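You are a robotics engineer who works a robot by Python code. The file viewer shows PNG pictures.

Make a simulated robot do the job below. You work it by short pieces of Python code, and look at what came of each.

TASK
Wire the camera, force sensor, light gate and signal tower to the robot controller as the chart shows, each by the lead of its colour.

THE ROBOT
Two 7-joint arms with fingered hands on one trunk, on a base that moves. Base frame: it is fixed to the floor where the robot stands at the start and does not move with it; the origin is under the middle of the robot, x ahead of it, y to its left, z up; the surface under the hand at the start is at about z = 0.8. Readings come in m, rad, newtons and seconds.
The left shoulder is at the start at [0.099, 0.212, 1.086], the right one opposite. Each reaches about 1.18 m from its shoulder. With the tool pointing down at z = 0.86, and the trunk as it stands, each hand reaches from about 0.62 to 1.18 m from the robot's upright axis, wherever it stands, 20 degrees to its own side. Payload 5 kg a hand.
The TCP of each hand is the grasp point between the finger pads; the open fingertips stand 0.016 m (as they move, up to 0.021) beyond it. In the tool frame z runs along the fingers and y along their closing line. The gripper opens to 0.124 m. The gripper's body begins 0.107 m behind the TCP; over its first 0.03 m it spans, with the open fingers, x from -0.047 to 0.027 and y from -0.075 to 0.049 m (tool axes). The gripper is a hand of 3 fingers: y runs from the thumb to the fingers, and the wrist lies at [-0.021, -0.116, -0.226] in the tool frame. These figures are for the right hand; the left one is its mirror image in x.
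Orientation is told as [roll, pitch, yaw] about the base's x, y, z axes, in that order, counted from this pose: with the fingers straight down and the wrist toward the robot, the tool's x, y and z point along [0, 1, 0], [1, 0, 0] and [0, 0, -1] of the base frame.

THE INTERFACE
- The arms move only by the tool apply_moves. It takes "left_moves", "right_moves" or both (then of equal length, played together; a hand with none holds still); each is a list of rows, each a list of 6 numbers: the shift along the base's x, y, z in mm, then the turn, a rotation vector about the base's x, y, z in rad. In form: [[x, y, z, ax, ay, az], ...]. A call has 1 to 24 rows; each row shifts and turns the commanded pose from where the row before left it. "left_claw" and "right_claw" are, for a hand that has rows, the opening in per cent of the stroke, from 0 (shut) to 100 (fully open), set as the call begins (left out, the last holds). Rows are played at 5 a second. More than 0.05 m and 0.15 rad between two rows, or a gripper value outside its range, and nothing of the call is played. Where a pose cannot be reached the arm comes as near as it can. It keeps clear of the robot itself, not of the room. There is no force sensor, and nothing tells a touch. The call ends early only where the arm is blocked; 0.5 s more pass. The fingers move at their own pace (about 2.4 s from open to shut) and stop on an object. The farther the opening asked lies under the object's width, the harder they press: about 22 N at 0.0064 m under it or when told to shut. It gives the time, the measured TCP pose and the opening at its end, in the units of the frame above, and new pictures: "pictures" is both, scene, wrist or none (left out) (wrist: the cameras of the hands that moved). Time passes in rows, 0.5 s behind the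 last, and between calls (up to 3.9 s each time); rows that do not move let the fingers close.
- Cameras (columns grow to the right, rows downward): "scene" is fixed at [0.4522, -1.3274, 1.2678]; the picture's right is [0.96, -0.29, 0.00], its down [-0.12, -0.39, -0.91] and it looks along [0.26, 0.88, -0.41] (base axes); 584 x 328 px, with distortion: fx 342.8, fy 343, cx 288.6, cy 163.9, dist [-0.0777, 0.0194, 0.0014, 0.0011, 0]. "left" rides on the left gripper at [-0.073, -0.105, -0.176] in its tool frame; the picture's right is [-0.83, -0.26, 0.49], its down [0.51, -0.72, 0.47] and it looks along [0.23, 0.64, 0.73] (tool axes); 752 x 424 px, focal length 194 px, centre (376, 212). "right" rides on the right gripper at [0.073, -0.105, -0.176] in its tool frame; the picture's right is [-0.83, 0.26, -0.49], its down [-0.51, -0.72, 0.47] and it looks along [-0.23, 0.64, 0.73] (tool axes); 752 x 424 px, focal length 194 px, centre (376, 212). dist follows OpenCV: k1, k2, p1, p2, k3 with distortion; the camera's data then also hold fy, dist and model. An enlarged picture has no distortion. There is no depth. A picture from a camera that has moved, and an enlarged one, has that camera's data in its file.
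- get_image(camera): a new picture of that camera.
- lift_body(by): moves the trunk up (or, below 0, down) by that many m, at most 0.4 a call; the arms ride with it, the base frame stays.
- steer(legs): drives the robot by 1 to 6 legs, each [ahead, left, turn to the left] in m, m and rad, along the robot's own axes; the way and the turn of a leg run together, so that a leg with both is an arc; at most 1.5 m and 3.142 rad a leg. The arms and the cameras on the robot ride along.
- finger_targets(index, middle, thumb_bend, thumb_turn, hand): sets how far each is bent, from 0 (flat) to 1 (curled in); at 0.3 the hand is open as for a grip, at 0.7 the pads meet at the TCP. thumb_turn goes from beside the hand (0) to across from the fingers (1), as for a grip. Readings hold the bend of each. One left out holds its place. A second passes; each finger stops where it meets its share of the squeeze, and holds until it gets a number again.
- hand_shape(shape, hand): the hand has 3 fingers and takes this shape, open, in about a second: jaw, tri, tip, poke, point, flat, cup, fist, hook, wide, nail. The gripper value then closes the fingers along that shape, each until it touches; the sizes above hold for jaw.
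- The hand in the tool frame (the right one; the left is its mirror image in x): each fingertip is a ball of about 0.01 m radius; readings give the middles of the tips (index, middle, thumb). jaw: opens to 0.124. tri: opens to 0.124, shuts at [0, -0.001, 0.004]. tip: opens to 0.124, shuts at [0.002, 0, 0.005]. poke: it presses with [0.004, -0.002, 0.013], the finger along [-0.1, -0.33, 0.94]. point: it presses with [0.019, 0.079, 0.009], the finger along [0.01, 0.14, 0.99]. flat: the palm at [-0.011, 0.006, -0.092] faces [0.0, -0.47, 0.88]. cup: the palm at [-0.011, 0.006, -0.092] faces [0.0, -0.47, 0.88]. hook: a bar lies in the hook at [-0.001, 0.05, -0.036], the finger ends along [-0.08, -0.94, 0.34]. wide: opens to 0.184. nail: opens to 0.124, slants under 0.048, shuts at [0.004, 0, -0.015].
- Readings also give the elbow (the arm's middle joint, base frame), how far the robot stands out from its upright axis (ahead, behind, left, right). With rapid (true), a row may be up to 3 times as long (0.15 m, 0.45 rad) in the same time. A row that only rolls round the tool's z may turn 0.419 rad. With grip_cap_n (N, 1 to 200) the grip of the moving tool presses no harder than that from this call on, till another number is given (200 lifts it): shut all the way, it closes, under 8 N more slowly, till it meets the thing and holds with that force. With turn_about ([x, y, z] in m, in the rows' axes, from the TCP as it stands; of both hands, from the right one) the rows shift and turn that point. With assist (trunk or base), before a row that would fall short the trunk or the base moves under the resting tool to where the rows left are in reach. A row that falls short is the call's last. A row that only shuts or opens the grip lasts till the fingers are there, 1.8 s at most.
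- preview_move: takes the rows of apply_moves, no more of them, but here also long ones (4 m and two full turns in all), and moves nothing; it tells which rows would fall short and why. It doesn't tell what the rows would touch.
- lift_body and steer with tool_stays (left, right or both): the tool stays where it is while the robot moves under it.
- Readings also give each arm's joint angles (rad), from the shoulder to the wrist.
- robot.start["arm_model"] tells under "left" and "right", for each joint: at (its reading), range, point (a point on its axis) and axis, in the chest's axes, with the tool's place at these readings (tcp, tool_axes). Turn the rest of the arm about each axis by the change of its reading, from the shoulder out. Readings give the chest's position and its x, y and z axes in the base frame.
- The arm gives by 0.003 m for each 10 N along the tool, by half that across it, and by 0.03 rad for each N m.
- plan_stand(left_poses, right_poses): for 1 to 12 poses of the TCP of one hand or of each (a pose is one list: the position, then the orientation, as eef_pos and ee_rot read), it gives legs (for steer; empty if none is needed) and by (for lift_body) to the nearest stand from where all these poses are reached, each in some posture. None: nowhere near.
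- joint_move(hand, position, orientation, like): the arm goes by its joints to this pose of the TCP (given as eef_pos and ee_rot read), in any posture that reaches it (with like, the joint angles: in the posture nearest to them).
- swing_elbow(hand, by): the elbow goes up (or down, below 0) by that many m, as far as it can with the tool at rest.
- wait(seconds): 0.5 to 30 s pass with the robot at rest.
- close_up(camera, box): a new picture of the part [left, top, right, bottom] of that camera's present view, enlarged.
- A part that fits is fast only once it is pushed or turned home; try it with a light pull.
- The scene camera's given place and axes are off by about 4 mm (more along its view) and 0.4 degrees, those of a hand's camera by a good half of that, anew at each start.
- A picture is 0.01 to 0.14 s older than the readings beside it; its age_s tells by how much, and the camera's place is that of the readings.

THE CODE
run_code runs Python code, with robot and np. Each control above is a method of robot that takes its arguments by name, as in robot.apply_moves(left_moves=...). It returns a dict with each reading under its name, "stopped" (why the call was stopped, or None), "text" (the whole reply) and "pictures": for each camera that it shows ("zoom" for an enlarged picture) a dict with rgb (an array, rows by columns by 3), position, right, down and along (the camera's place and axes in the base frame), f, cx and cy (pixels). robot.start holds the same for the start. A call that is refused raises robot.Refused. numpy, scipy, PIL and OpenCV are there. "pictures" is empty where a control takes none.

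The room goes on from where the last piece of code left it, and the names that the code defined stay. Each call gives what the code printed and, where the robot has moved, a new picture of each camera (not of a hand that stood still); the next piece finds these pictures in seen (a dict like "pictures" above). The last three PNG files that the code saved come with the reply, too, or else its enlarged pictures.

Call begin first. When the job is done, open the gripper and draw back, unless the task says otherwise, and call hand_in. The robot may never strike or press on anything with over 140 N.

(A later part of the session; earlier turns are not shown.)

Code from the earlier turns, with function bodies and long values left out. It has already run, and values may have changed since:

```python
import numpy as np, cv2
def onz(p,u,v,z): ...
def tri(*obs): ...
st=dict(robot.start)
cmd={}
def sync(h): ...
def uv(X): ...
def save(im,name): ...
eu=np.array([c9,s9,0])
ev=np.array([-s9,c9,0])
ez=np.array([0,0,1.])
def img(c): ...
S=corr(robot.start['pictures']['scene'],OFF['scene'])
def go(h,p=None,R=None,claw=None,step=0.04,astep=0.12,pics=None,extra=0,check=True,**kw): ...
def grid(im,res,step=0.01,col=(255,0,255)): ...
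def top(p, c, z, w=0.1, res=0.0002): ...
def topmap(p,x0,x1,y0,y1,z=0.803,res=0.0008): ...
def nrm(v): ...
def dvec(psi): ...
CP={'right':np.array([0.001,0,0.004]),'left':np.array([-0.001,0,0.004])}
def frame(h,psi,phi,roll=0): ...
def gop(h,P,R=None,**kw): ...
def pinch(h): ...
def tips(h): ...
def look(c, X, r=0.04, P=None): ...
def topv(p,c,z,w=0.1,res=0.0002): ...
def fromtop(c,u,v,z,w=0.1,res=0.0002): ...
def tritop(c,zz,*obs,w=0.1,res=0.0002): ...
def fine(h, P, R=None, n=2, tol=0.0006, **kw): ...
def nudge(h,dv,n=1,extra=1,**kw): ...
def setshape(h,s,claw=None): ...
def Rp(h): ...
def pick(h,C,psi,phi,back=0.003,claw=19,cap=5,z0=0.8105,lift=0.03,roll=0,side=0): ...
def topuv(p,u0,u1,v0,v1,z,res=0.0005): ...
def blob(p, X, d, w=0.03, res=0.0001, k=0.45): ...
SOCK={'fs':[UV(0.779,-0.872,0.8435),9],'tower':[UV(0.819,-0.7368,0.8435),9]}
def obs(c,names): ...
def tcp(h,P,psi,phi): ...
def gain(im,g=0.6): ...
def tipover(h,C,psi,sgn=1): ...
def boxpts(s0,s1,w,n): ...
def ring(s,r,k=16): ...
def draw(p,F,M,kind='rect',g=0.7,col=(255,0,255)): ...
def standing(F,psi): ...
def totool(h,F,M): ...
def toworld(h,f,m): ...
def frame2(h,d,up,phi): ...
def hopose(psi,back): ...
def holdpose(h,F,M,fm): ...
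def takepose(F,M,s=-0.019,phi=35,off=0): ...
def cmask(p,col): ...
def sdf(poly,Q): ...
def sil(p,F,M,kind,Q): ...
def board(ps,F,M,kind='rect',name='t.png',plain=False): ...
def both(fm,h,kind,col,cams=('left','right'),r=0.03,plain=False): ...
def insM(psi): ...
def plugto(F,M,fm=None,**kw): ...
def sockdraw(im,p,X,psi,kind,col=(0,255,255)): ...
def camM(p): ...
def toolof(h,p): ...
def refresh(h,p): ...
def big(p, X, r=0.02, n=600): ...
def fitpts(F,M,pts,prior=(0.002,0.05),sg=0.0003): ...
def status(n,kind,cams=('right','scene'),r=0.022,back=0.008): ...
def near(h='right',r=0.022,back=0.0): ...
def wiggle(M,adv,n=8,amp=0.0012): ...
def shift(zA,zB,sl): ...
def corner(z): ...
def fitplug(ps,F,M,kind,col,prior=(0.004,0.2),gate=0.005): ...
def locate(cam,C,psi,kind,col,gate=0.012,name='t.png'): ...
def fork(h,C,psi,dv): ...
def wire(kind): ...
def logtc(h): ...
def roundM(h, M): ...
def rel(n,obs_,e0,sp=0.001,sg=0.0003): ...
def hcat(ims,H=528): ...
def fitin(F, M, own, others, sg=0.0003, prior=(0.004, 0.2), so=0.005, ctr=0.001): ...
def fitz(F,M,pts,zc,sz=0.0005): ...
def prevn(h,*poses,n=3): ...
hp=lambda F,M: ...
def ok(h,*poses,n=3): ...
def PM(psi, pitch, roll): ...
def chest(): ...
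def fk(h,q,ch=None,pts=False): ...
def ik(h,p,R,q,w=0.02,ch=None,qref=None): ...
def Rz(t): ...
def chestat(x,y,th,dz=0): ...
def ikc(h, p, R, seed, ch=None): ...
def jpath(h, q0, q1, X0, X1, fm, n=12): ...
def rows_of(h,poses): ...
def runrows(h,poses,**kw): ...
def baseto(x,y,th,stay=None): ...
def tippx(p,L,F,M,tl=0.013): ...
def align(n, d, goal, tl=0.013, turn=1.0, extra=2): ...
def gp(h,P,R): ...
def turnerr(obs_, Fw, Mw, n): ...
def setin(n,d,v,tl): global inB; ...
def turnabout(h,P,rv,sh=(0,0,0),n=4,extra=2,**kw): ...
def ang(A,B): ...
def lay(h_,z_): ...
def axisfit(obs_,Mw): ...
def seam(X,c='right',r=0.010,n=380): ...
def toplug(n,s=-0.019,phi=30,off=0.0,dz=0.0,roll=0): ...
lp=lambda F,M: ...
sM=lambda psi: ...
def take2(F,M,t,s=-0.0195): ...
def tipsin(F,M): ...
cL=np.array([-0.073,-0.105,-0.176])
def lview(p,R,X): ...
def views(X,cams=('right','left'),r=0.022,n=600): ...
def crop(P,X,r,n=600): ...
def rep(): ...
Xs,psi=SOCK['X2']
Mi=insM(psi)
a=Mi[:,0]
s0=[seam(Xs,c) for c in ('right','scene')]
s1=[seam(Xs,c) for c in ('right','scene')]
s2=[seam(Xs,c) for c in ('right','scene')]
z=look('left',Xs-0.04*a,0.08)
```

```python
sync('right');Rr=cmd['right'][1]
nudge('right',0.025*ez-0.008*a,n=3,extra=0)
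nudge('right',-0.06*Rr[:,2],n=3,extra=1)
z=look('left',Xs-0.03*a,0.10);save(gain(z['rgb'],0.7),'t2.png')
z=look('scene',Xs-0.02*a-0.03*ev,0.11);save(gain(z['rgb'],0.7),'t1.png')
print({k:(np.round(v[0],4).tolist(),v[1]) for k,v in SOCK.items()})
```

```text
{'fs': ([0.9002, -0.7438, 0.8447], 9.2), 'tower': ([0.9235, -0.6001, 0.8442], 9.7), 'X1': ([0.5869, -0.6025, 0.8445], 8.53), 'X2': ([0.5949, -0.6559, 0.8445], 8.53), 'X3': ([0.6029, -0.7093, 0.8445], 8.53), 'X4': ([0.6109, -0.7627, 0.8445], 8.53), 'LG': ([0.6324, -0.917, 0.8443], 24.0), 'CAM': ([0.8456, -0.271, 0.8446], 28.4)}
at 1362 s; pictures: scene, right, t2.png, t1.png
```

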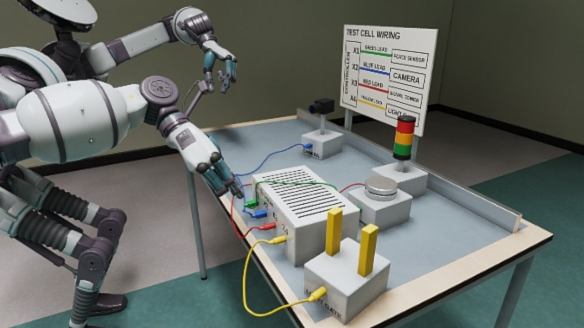

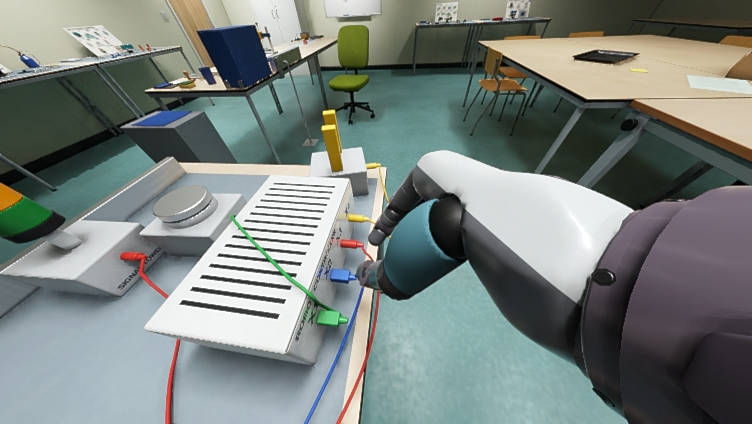

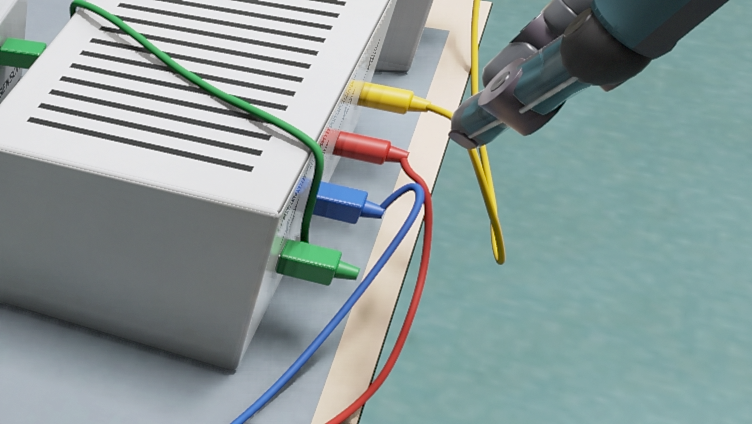

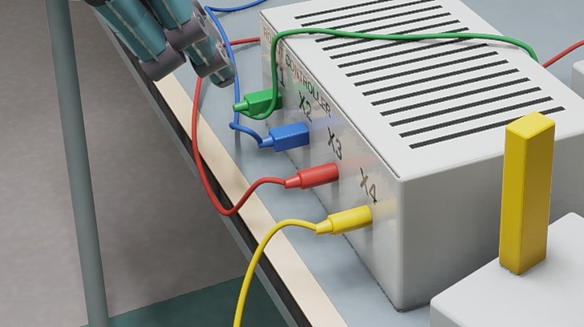

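```python
cR=np.array([0.073,-0.105,-0.176])
sync('right');p,R=cmd['right'];c=p+R@cR;print(uv(c),(c-Xs)@Mi)
sh=(-((c-Xs)@a)-0.004)*a+0.035*ez-0.05*ev
go('right',p+0.035*ez,R);go('right',p+sh,R,extra=1);print(pinch('right'))
def seams(Xl,c='right',r=0.016,n=380):
    P=img(c);out=[]
    for X in Xl:
        z=look(c,X,0.02,P=P);out.append(gain(big(z,X,r,n)['rgb'],0.7))
    return out
o=seams([SOCK[n][0]-0.003*a for n in ('X1','X2','X3','X4')]);save(np.hstack(o),'t.png')
```

```text
[ 0.4005 -0.6235  1.1094] [-0.0854 -0.1166 -0.2649]
  track err mm [-1.8 -2.3 -1.5] deg [-0.1  0.1 -0. ]
[ 0.6196 -0.6997  0.9543]
at 1364 s; pictures: scene, right, t.png
```

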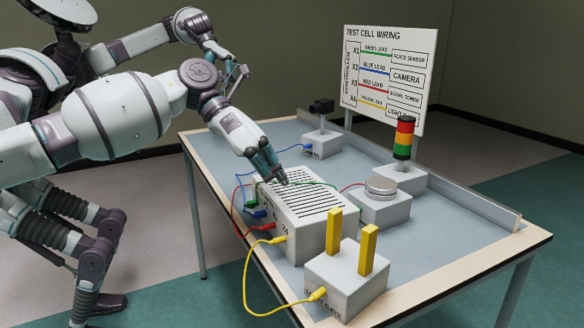

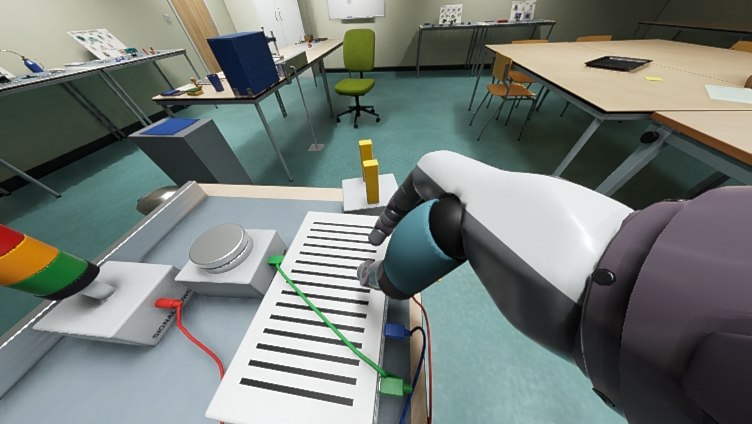

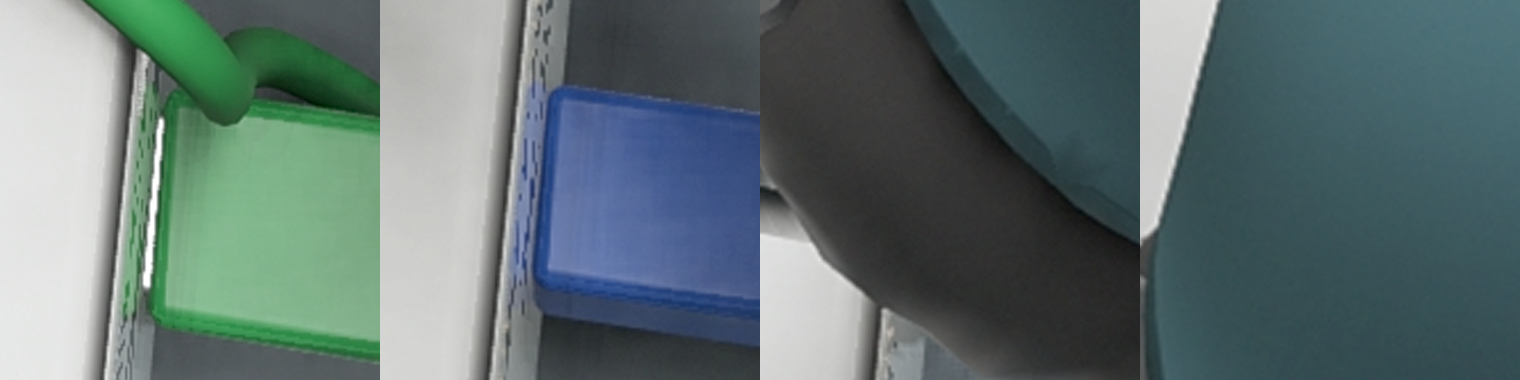

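```python
Pn=img('right');print('posts',uv(tri([(Pn,(371,165)),(S,(368,229))])) if False else '')
nudge('right',0.06*ez,n=2,extra=0);nudge('right',-0.10*ev,n=4,extra=1);print(pinch('right'))
o=seams([SOCK[n][0]-0.003*a for n in ('X1','X2','X3','X4')]);save(np.hstack(o),'t.png')
```

```text
posts 
[ 0.6368 -0.7976  1.0135]
Traceback (most recent call last):
  File "code275", line 3, in <module>
    o=seams([SOCK[n][0]-0.003*a for n in ('X1','X2','X3','X4')]);save(np.hstack(o),'t.png')
  File "code274", line 8, in seams
    z=look(c,X,0.02,P=P);out.append(gain(big(z,X,r,n)['rgb'],0.7))
  File "code20", line 21, in look
    return zoom(c,[max(0,q[0]-k),max(0,q[1]-k),min(W,q[0]+k),min(H,q[1]+k)])
  File "code16", line 3, in zoom
    r=robot.close_up(camera=cam,box=[int(round(b)) for b in box]);return corr(r['pictures']['zoom'],OFF[cam])
Refused: 481 is not a number from 0 to 424
at 1366 s; pictures: scene, right
```

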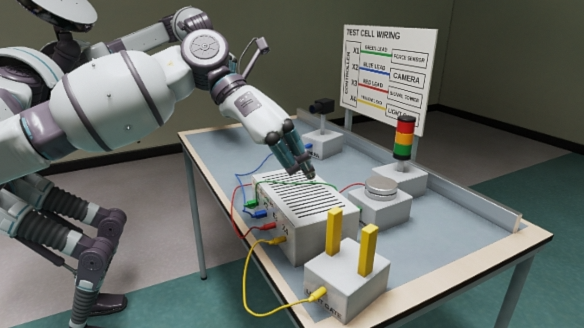

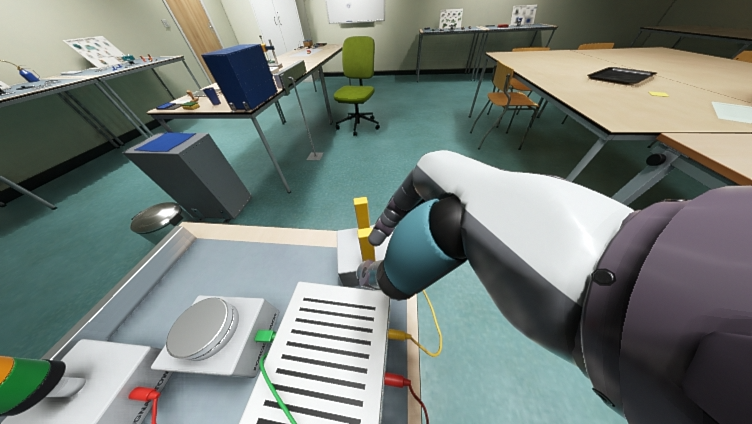

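```python
Pn=img('right');Xf=onz(Pn,(257,336),0.8447) if True else None;print(Xf,uv(Xf))
o=seams([SOCK[n][0]-0.003*a for n in ('X3','X4')]+[Xf]);save(np.hstack(o),'t.png')
```

```text
Traceback (most recent call last):
  File "code276", line 1, in <module>
    Pn=img('right');Xf=onz(Pn,(257,336),0.8447) if True else None;print(Xf,uv(Xf))
                       ~~~^^^^^^^^^^^^^^^^^^^^^
TypeError: onz() missing 1 required positional argument: 'z'
at 1366 s; pictures: none, as the robot has not moved
```

```python
Pn=img('right');Xf=onz(Pn,257,336,0.8447);print(Xf,uv(Xf))
o=seams([SOCK[n][0]-0.003*a for n in ('X3','X4')]+[Xf]);save(np.hstack(o),'t.png')
```

```text
[ 0.8112 -0.7027  0.8447] [ 0.6913 -0.8209  0.8447]
at 1366 s; pictures: t.png
```

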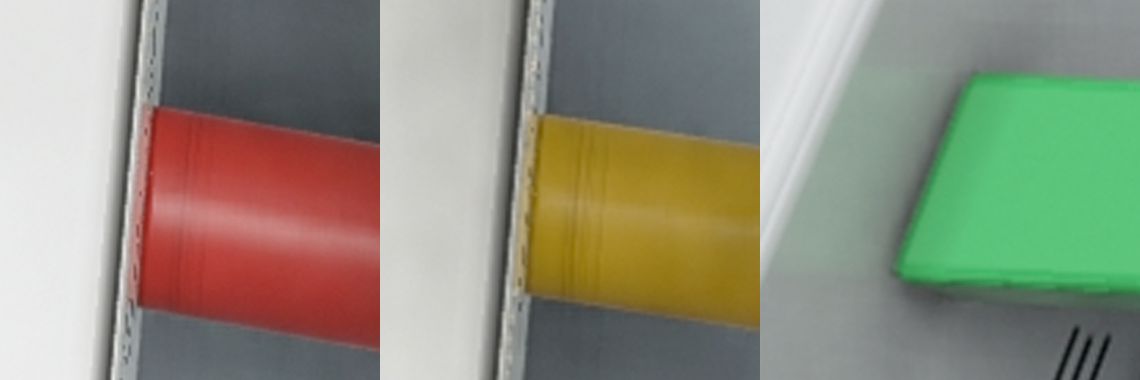

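```python
sync('right');p,R=cmd['right'];c=p+R@cR;print(uv(c),uv(p))
sh=(0.680-uv(c)[0])*eu+0.02*ev
print(ok('right',(p+sh,R)))
go('right',p+sh,R,extra=1);Pn=img('right')
o=seams([Xf]);save(np.hstack(o),'t.png');print(uv(Pn['position']))
```

```text
[ 0.4817 -0.7756  1.2022] [ 0.5012 -0.8869  1.0163]
(True, 'every row is in reach')
[ 0.679  -0.7571  1.1966]
at 1368 s; pictures: scene, right, t.png
```

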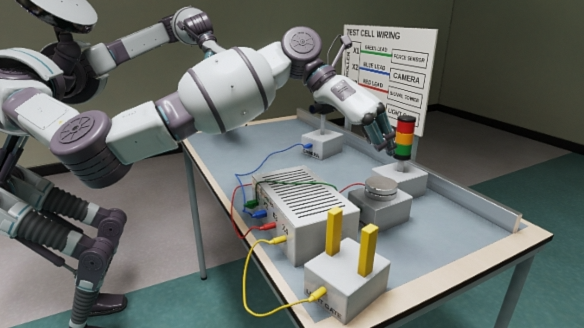

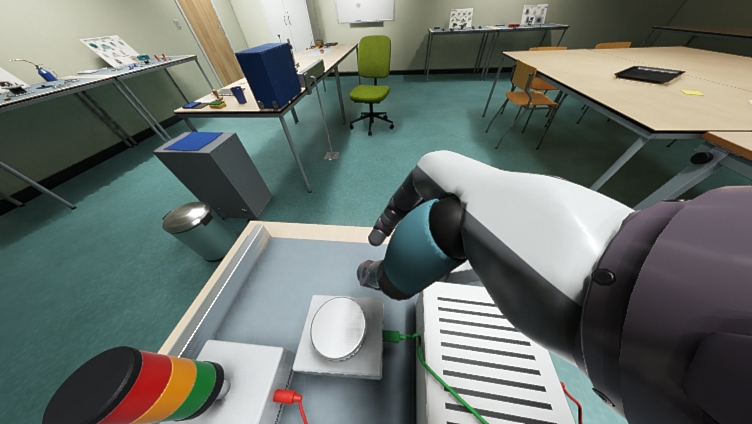

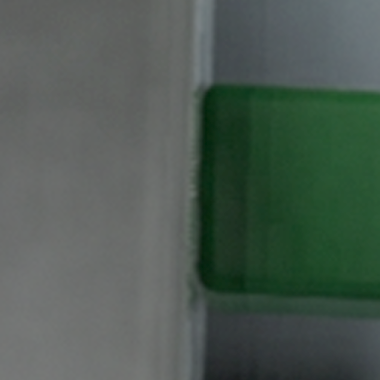

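```python
def bright(im):
    im=im.astype(float);lo,hi=np.percentile(im,(0.5,99.8));return np.clip((im-lo)/(hi-lo)*255,0,255).astype(np.uint8)
z=look('right',Xf,0.014);o1=bright(big(z,Xf,0.013,500)['rgb'])
nudge('right',-0.012*eu,extra=1)
z=look('right',Xf,0.014);o2=bright(big(z,Xf,0.013,500)['rgb'])
Pn=img('right');Xt=SOCK['tower'][0];z=look('right',Xt,0.02,P=Pn);o3=bright(big(z,Xt,0.02,500)['rgb'])
save(np.hstack([o1,o2,o3]),'t.png')
```

```text
at 1369 s; pictures: scene, right, t.png
```

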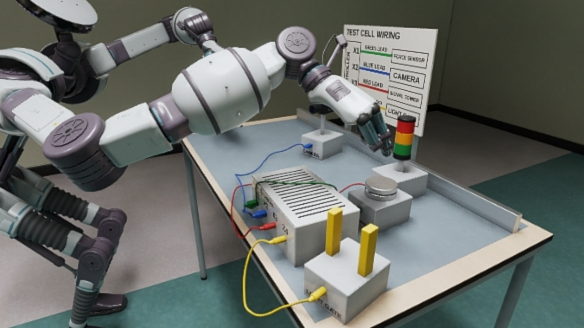

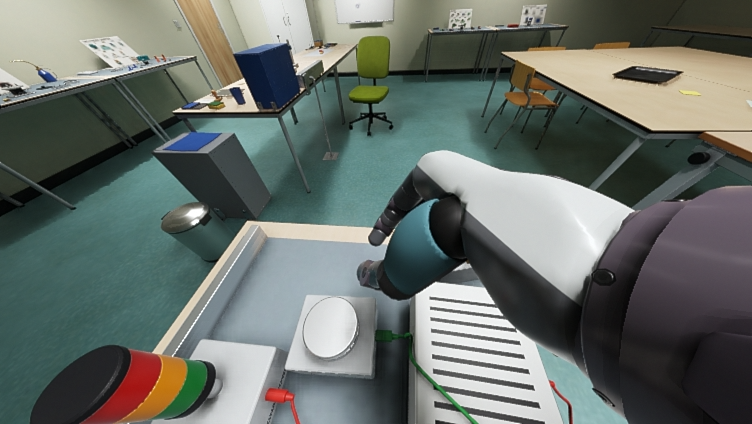

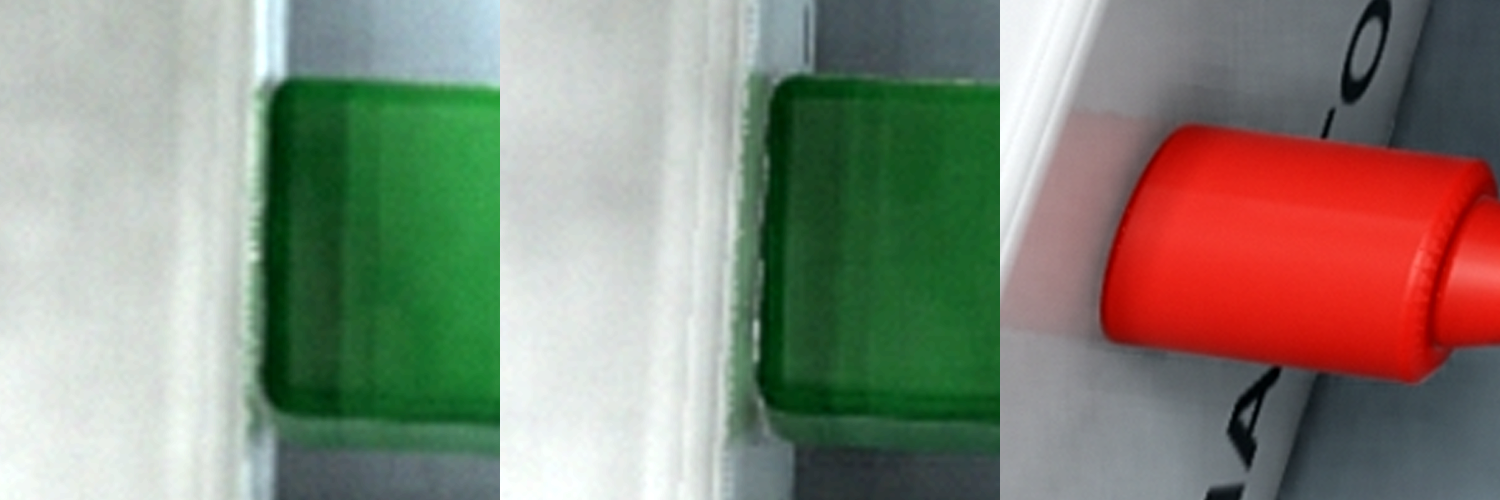

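```python
sync('right');p,R=cmd['right']
go('right',p-0.20*eu+0.02*ez,R,extra=0)
X1=SOCK['X1'][0]
sync('left');pl,Rl=cmd['left'];c=pl+Rl@cL;print(uv(c),(c-X1)@Mi,uv(pl))
tgt=X1+0.30*ev+0.20*ez-0.008*a
print(tgt-c,pl+tgt-c,lview(pl+tgt-c,Rl,X1),ok('left',(pl+tgt-c,Rl)))
```

```text
track err mm [-2.5 -4.4  0.6] deg [0. 0. 0.]
[ 0.4435 -0.176   1.2286] [-0.0461 -0.5105 -0.3841] [ 0.5175 -0.2611  1.0426]
[ 0.0664 -0.2029 -0.1841] [ 0.6184 -0.3798  0.8585] (array([479.3053, 169.3351]), np.float64(0.3121104254329225)) (True, 'every row is in reach')
at 1371 s; pictures: scene, right
```

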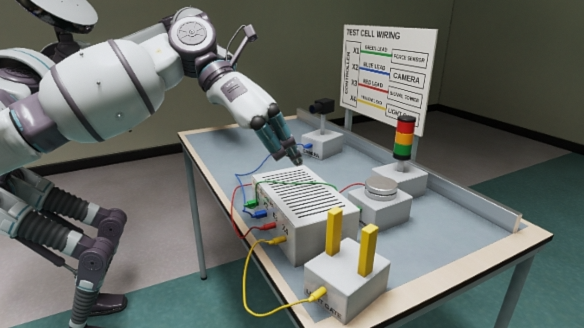

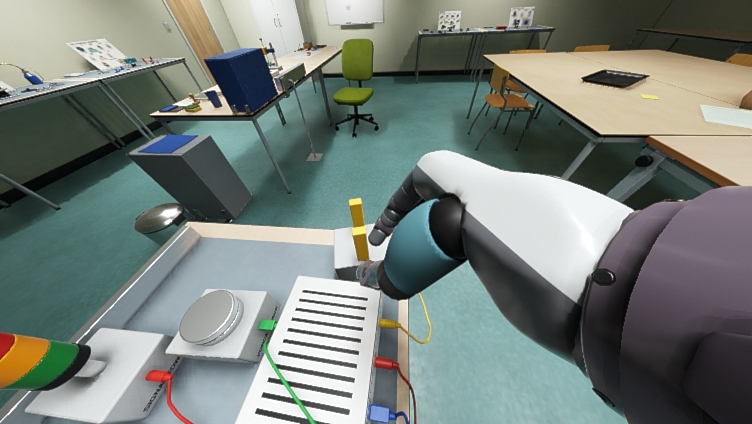

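```python
tgt=X1+0.32*ev+0.25*ez-0.010*a
go('left',pl+tgt-c,Rl,extra=1);print(pinch('left'))
Pn=img('left')
o=[bright(big(look('left',SOCK[n][0],0.02,P=Pn),SOCK[n][0],0.014,500)['rgb']) for n in ('X1','X2','X3')];save(np.hstack(o),'t.png')
```

```text
[ 0.6115 -0.3614  0.9079]
at 1373 s; pictures: scene, left, t.png
```

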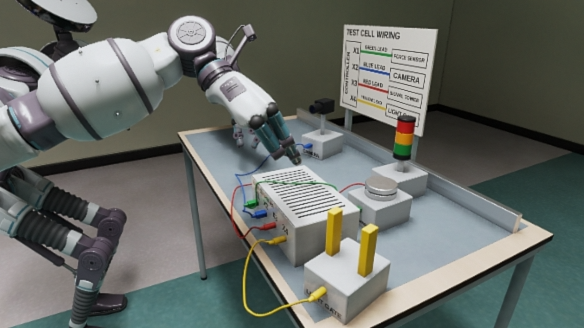

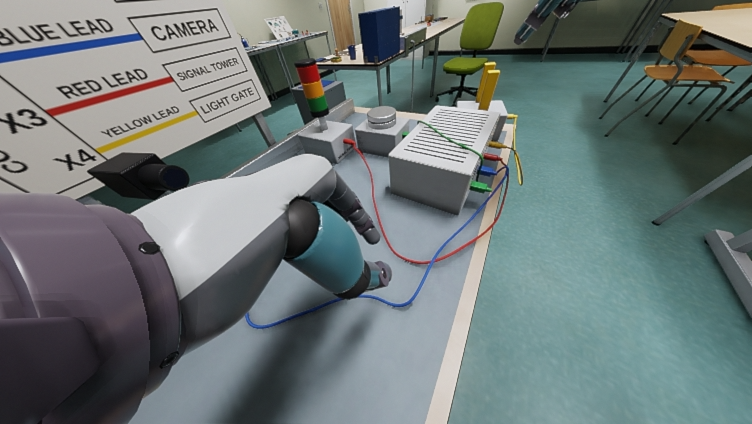

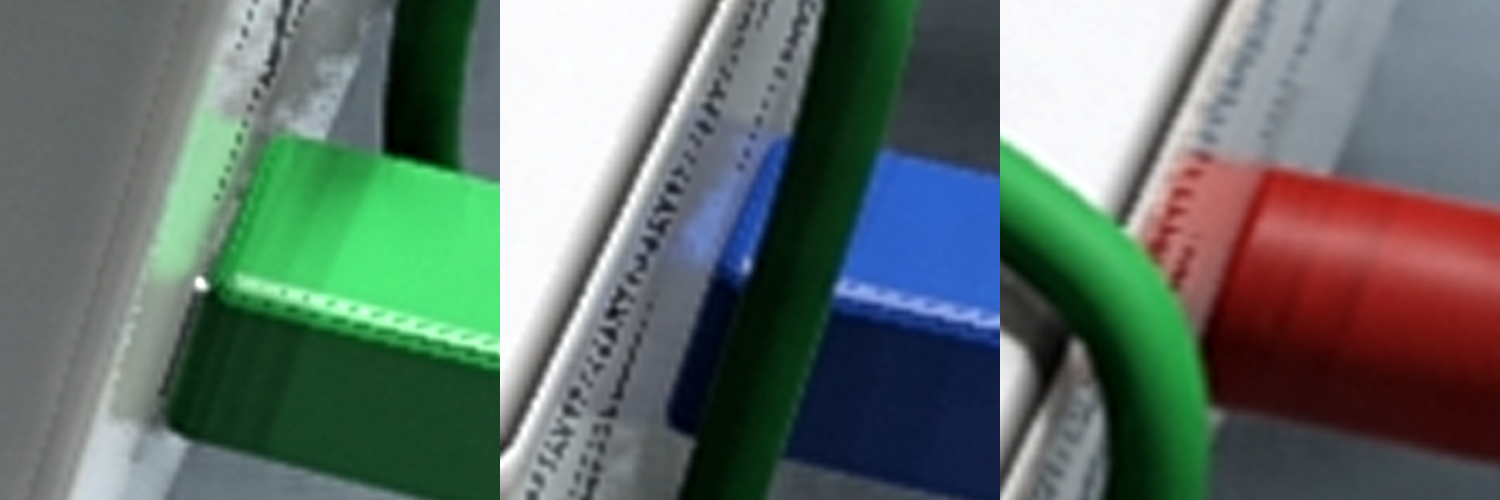

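```python
nudge('left',0.04*ev+0.03*ez,n=2,extra=0)
Xs=X1;sync('right')
P,R=toplug('X1',s=-0.021,phi=35)
Pq=P-0.0025*Mi[:,1]
w=[(Pq+0.12*ez-0.05*a-R@CP['right'],R),(Pq+0.04*ez-0.012*a-R@CP['right'],R),(Pq-R@CP['right'],R)]
print(ok('right',*w))
go('right',*w[0],claw=17);go('right',*w[1],step=0.02)
fine('right',Pq+0.02*ez-0.004*a,R,step=0.01);rep();print(np.round(st['right_joint angles'],2))
bp=views(Xs-0.018*a,('right','scene','left'),r=0.04,n=520)
```

```text
(True, 'every row is in reach')
  track err mm [ 1.7  4.7 -1.7] deg [-0.1  0.1  0. ]
right pinch [ 0.5625 -0.6031  0.8659] err mm [0.7 0.6 1.4]
tips [[-24.6, 16.3, -21.6], [-22.9, -24.6, -20.2]] lag [-0.8  0.5  1.4]
[ 1.56  1.42 -1.01  2.21  0.58 -1.53  2.38]
at 1380 s; pictures: scene, right, left, t.png
```

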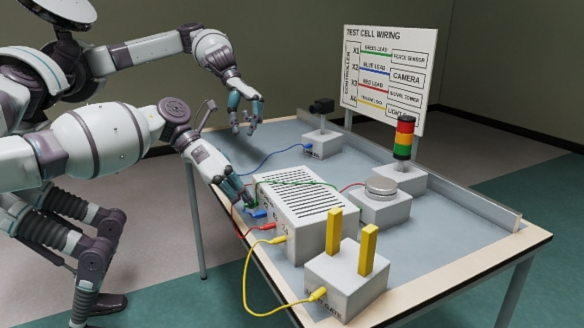

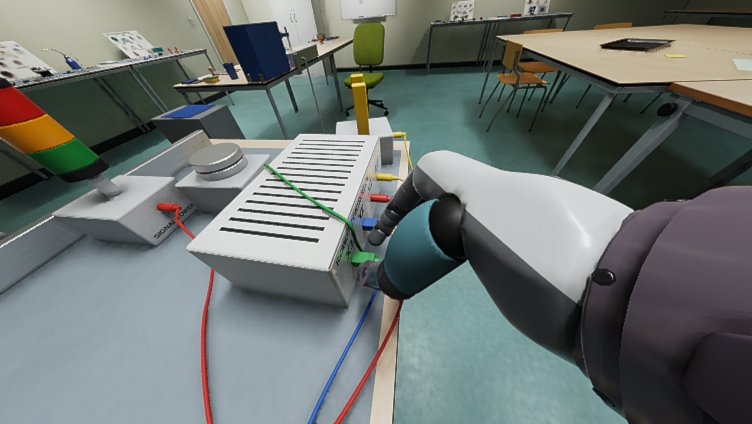

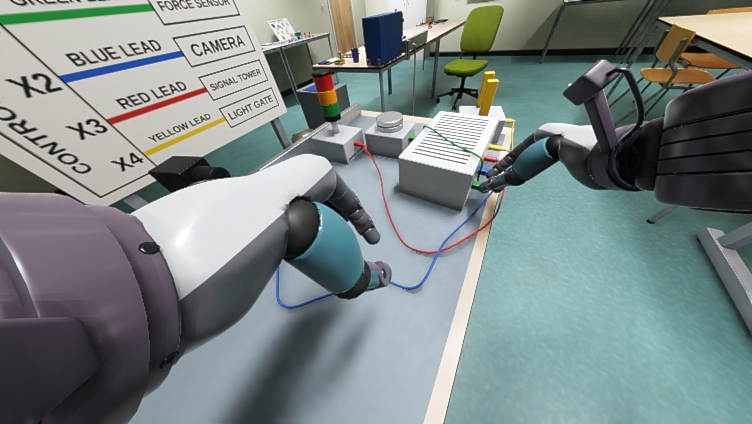

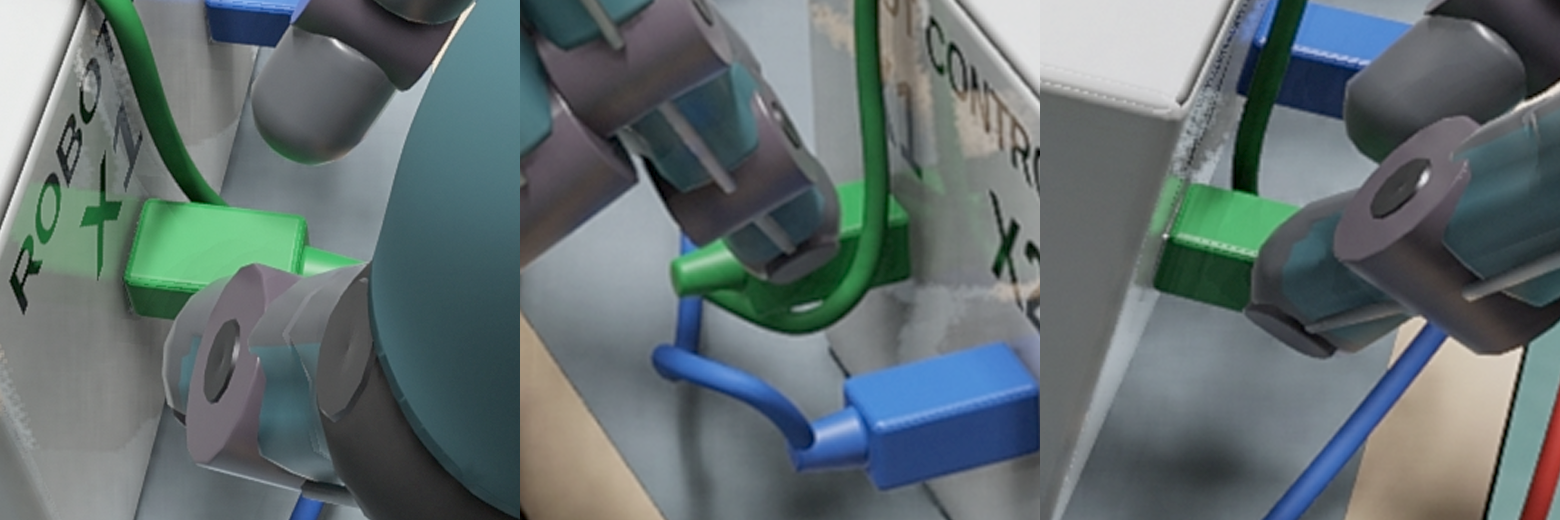

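```python
fine('right',Pq+0.0005*ez,R,step=0.007);rep()
s0=[seam(Xs,c) for c in ('right','left')]
nudge('right',(0,0,0),extra=6,right_claw=0,grip_cap_n=22);rep()
bp=views(Xs-0.012*a,('right','scene','left'),r=0.03,n=520)
```

```text
right pinch [ 0.5655 -0.603   0.8448] err mm [-0.2  0.1 -0.2]
tips [[-21.6, 16.7, -0.6], [-19.8, -24.2, 1.0]] lag [ 0.2  0.2 -0.2]
tips [[-20.2, 12.8, 0.1], [-21.7, -15.7, 0.6]] lag [ 1.1 -1.1 -0.8]
at 1384 s; pictures: scene, right, t.png
```

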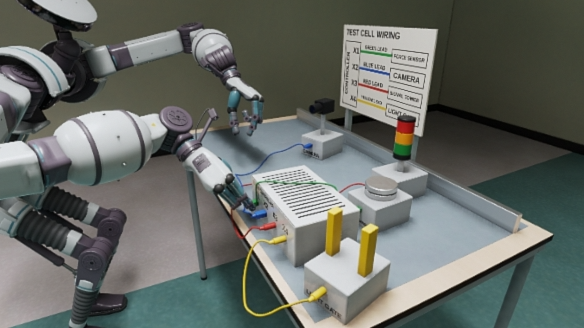

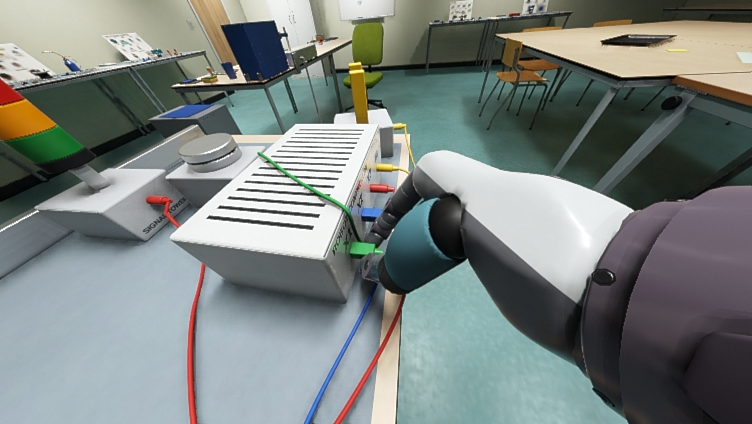

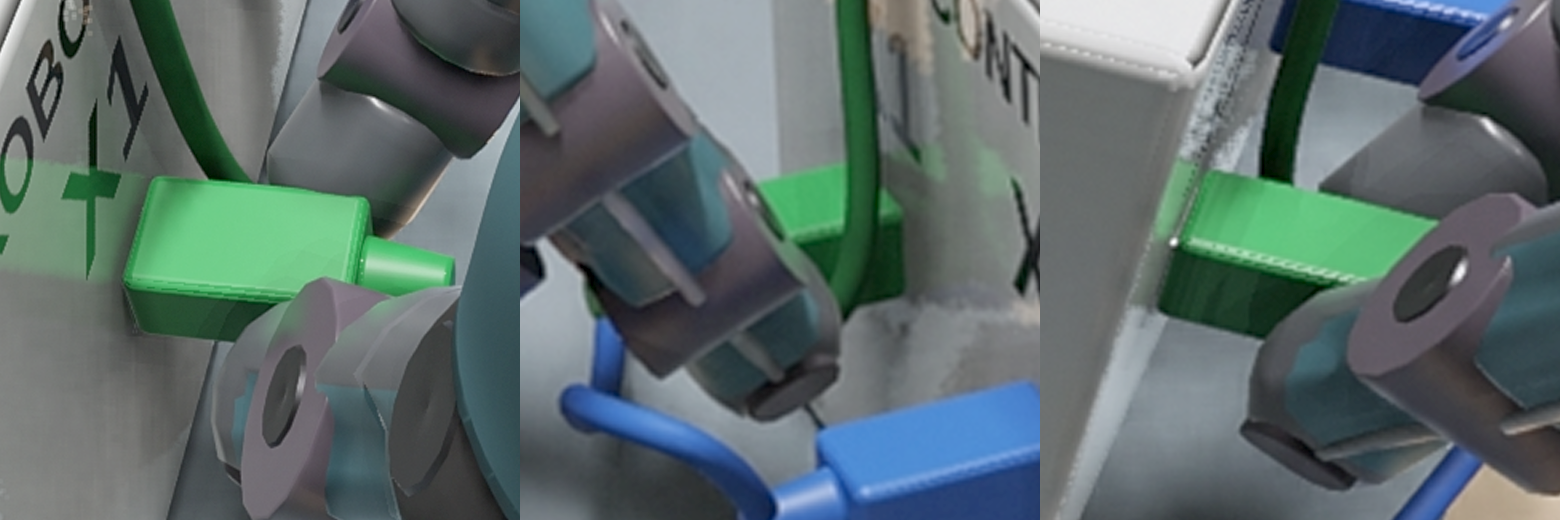

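```python
nudge('right',(0,0,0),extra=3,right_claw=16)
nudge('right',0.003*a+0.002*ez+0.001*Mi[:,1],extra=1);rep()
nudge('right',(0,0,0),extra=6,right_claw=0,grip_cap_n=24);rep()
wiggle(Mi,0.004,n=12,amp=0.0009);rep()
s1=[seam(Xs+0.002*a,c) for c in ('right','left')]
wiggle(Mi,0.003,n=12,amp=0.001);rep()
s2=[seam(Xs+0.002*a,c) for c in ('right','left')]
save(np.hstack([np.vstack(s0),np.vstack(s1),np.vstack(s2)]),'t.png')
```

```text
tips [[-18.6, 17.5, -0.7], [-17.2, -24.3, -1.2]] lag [ 0.9  1.5 -0.5]
tips [[-17.6, 11.1, -2.2], [-19.5, -17.4, -1.6]] lag [ 1.1  1.  -0.5]
tips [[-16.9, 12.1, -2.7], [-19.9, -16.7, -0.9]] lag [4.3 0.  0. ]
tips [[-15.5, 12.4, -2.5], [-19.6, -15.2, -0.8]] lag [ 5.8 -0.3 -0.2]
at 1394 s; pictures: scene, right, t.png
```

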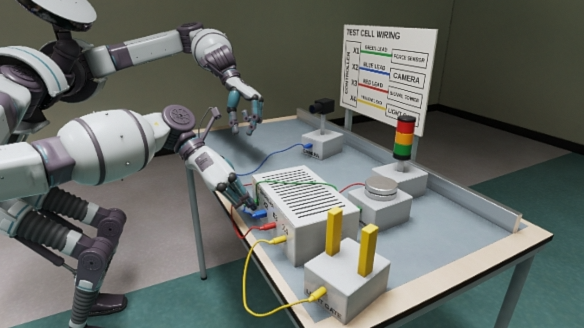

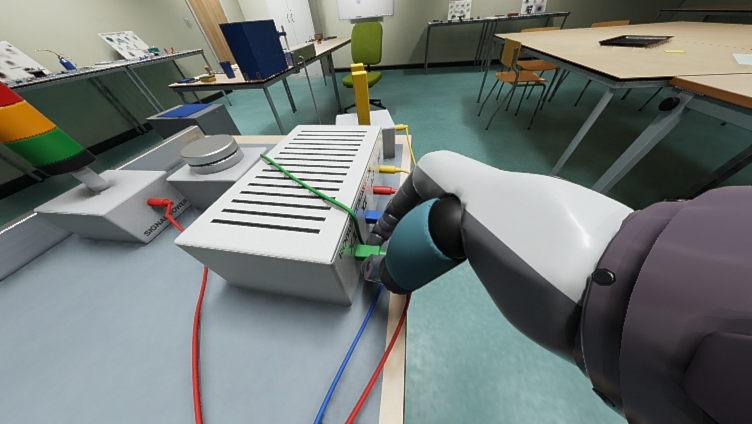

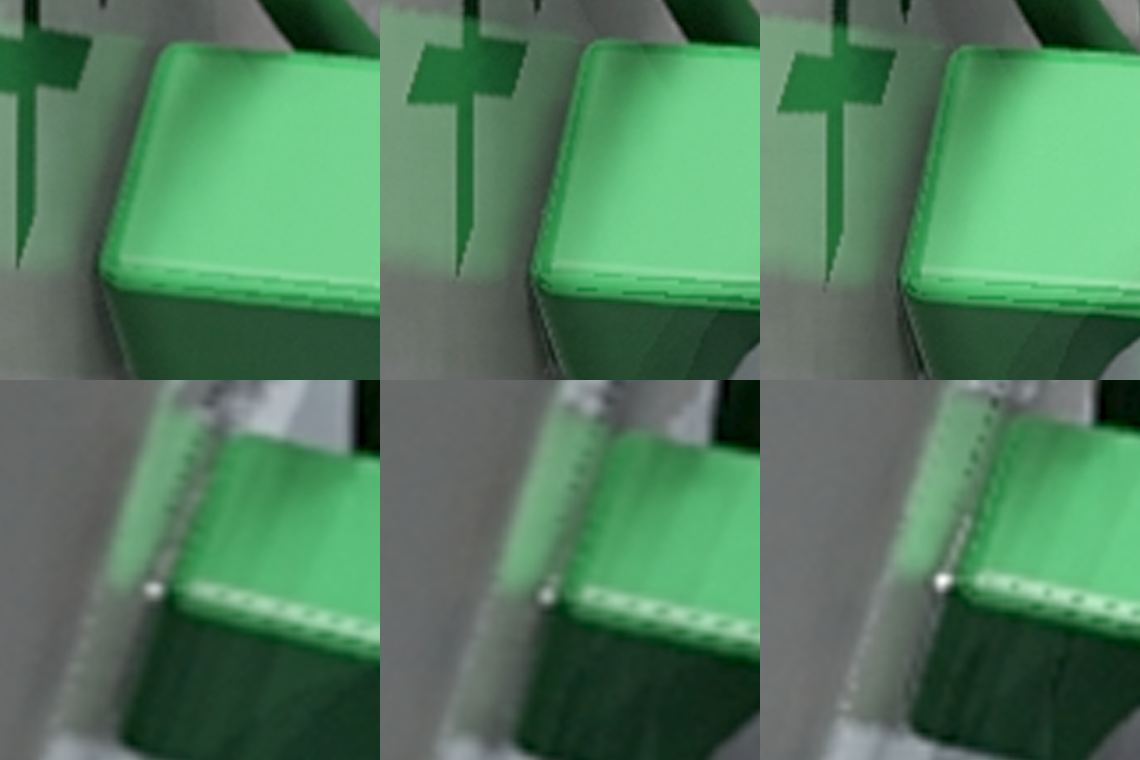

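```python
nudge('right',-0.0015*Mi[:,1],extra=1);wiggle(Mi,0.0005,n=12,amp=0.0007);rep()
s1=[seam(Xs+0.002*a,c) for c in ('right','left')]
nudge('right',-0.0012*Mi[:,1],extra=1);wiggle(Mi,0.0005,n=12,amp=0.0007);rep()
s3=[seam(Xs+0.002*a,c) for c in ('right','left')]
save(np.hstack([np.vstack(s2),np.vstack(s1),np.vstack(s3)]),'t.png')
```

```text
tips [[-14.9, 12.3, -1.6], [-17.7, -16.2, -0.3]] lag [ 5.7 -1.7 -1.1]
tips [[-14.9, 10.9, -3.2], [-17.7, -17.6, -1.8]] lag [ 6.2 -1.5  0.5]
at 1401 s; pictures: scene, t.png
```

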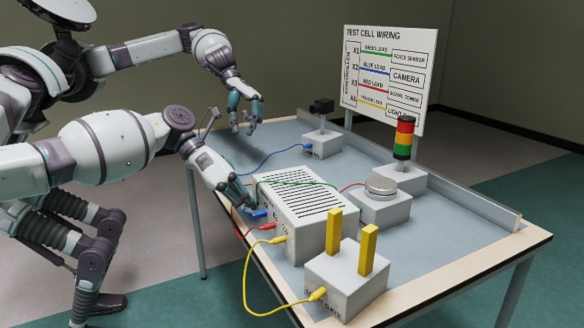

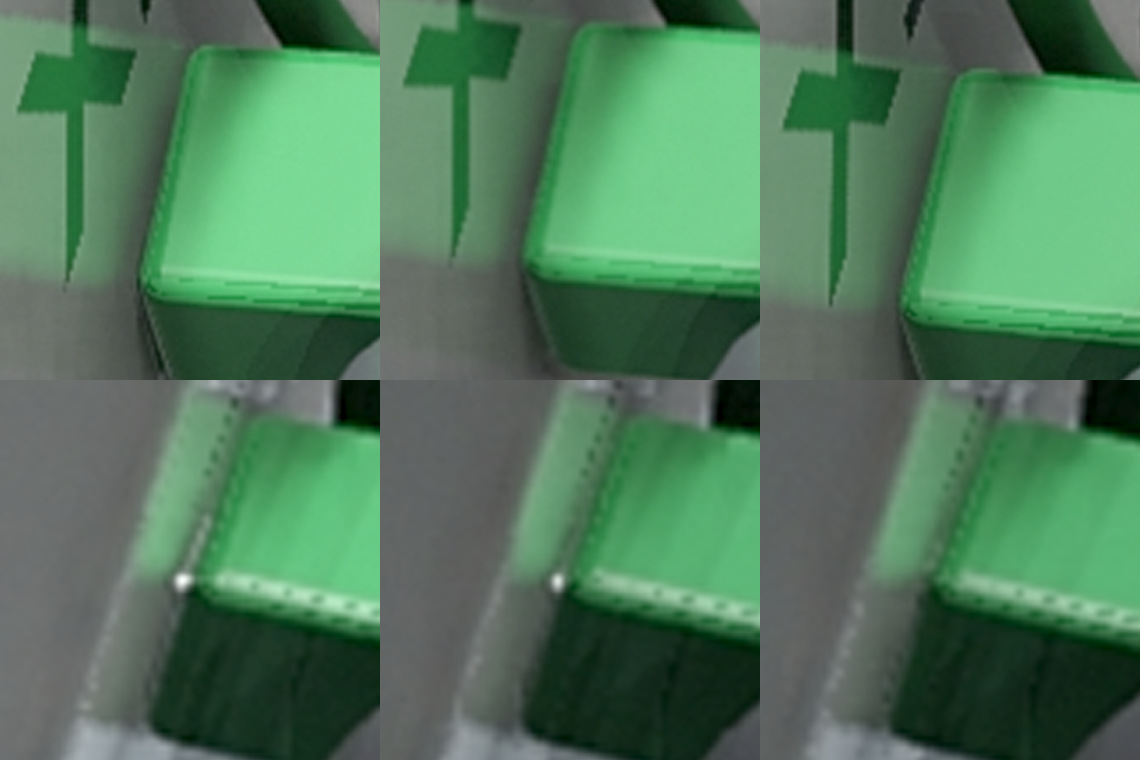

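```python
nudge('right',-0.0085*a,n=4,extra=2);rep()
s1=[seam(Xs+0.002*a,c) for c in ('right','left')]
wiggle(Mi,0.008,n=12,amp=0.0006);rep()
s2=[seam(Xs+0.002*a,c) for c in ('right','left')]
nudge('right',-0.003*a,extra=0)
nudge('right',(0,0,0),extra=4,right_claw=16);rep()
nudge('right',-0.006*a+0.002*Mi[:,1],extra=1);rep()
s3=[seam(Xs+0.002*a,c) for c in ('right','left')]
save(np.hstack([np.vstack(s1),np.vstack(s2),np.vstack(s3)]),'t.png')
```

```text
tips [[-16.8, 11.6, -1.6], [-18.1, -15.7, -0.3]] lag [-0.3 -2.2 -1.1]
tips [[-14.2, 9.5, -1.9], [-16.9, -18.2, -0.3]] lag [ 5.  -0.1 -0.8]
tips [[-17.4, 14.8, -2.1], [-15.4, -26.2, -2.2]] lag [ 2.9  1.7 -0.6]
tips [[-21.7, 18.1, -3.0], [-19.6, -22.9, -3.1]] lag [1.2 0.4 0.3]
at 1408 s; pictures: scene, right, t.png
```

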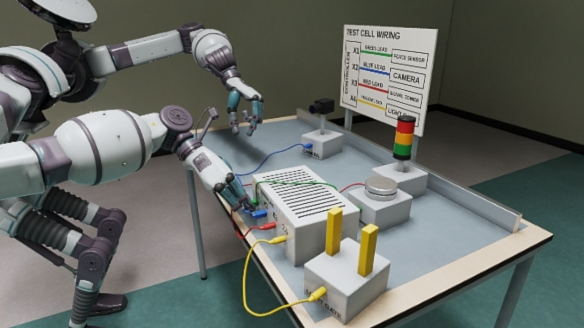

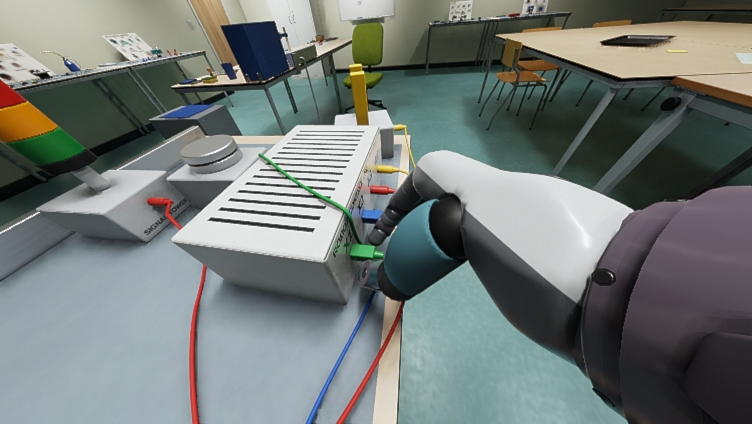

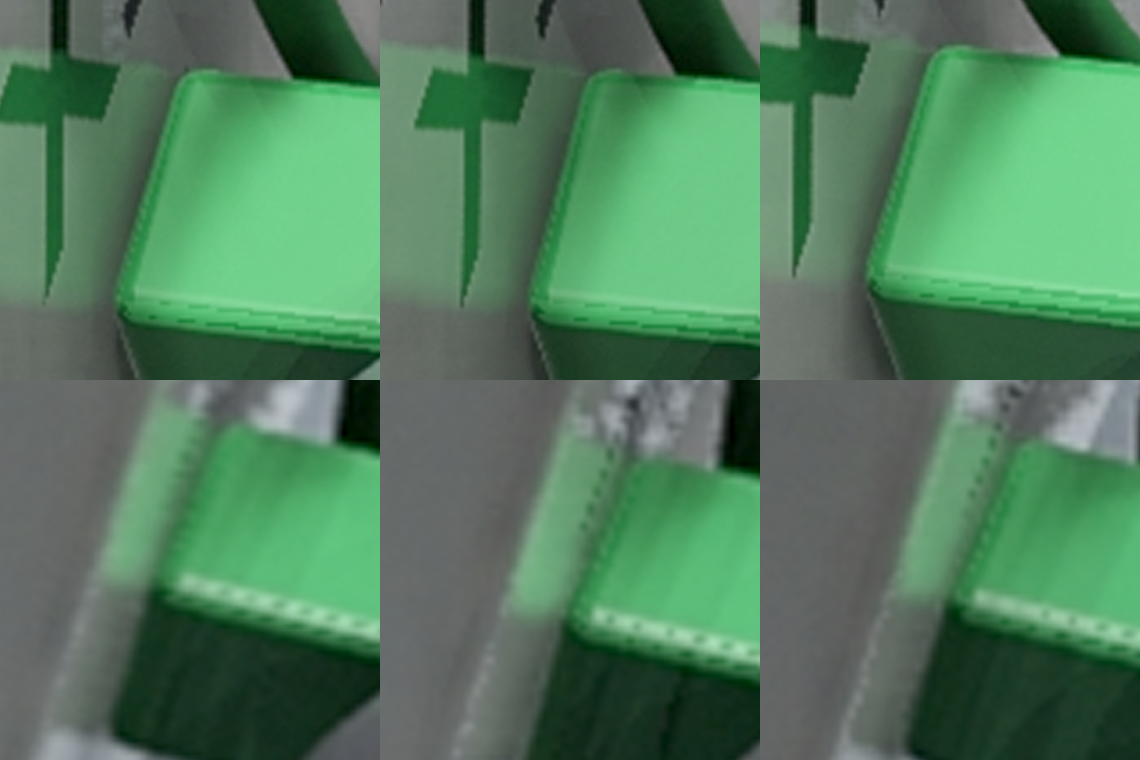

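```python
sync('right');Rr=cmd['right'][1]
nudge('right',0.025*ez-0.006*a,n=3,extra=0)
nudge('right',-0.07*Rr[:,2],n=3,extra=0)
nudge('right',0.06*ez-0.02*a,n=2,extra=1)
Pn=img('left')
o=[bright(big(look('left',SOCK[n][0],0.02,P=Pn),SOCK[n][0],0.014,380)['rgb']) for n in ('X1','X2','X3','X4')];save(np.hstack(o),'t.png')
z=look('scene',SOCK['X3'][0]-0.02*a,0.11);save(gain(z['rgb'],0.7),'t1.png')
XL=SOCK['LG'][0];z=look('scene',XL,0.03);save(gain(z['rgb'],0.7),'t2.png')
```

```text
at 1411 s; pictures: scene, right, t.png, t1.png, t2.png
```

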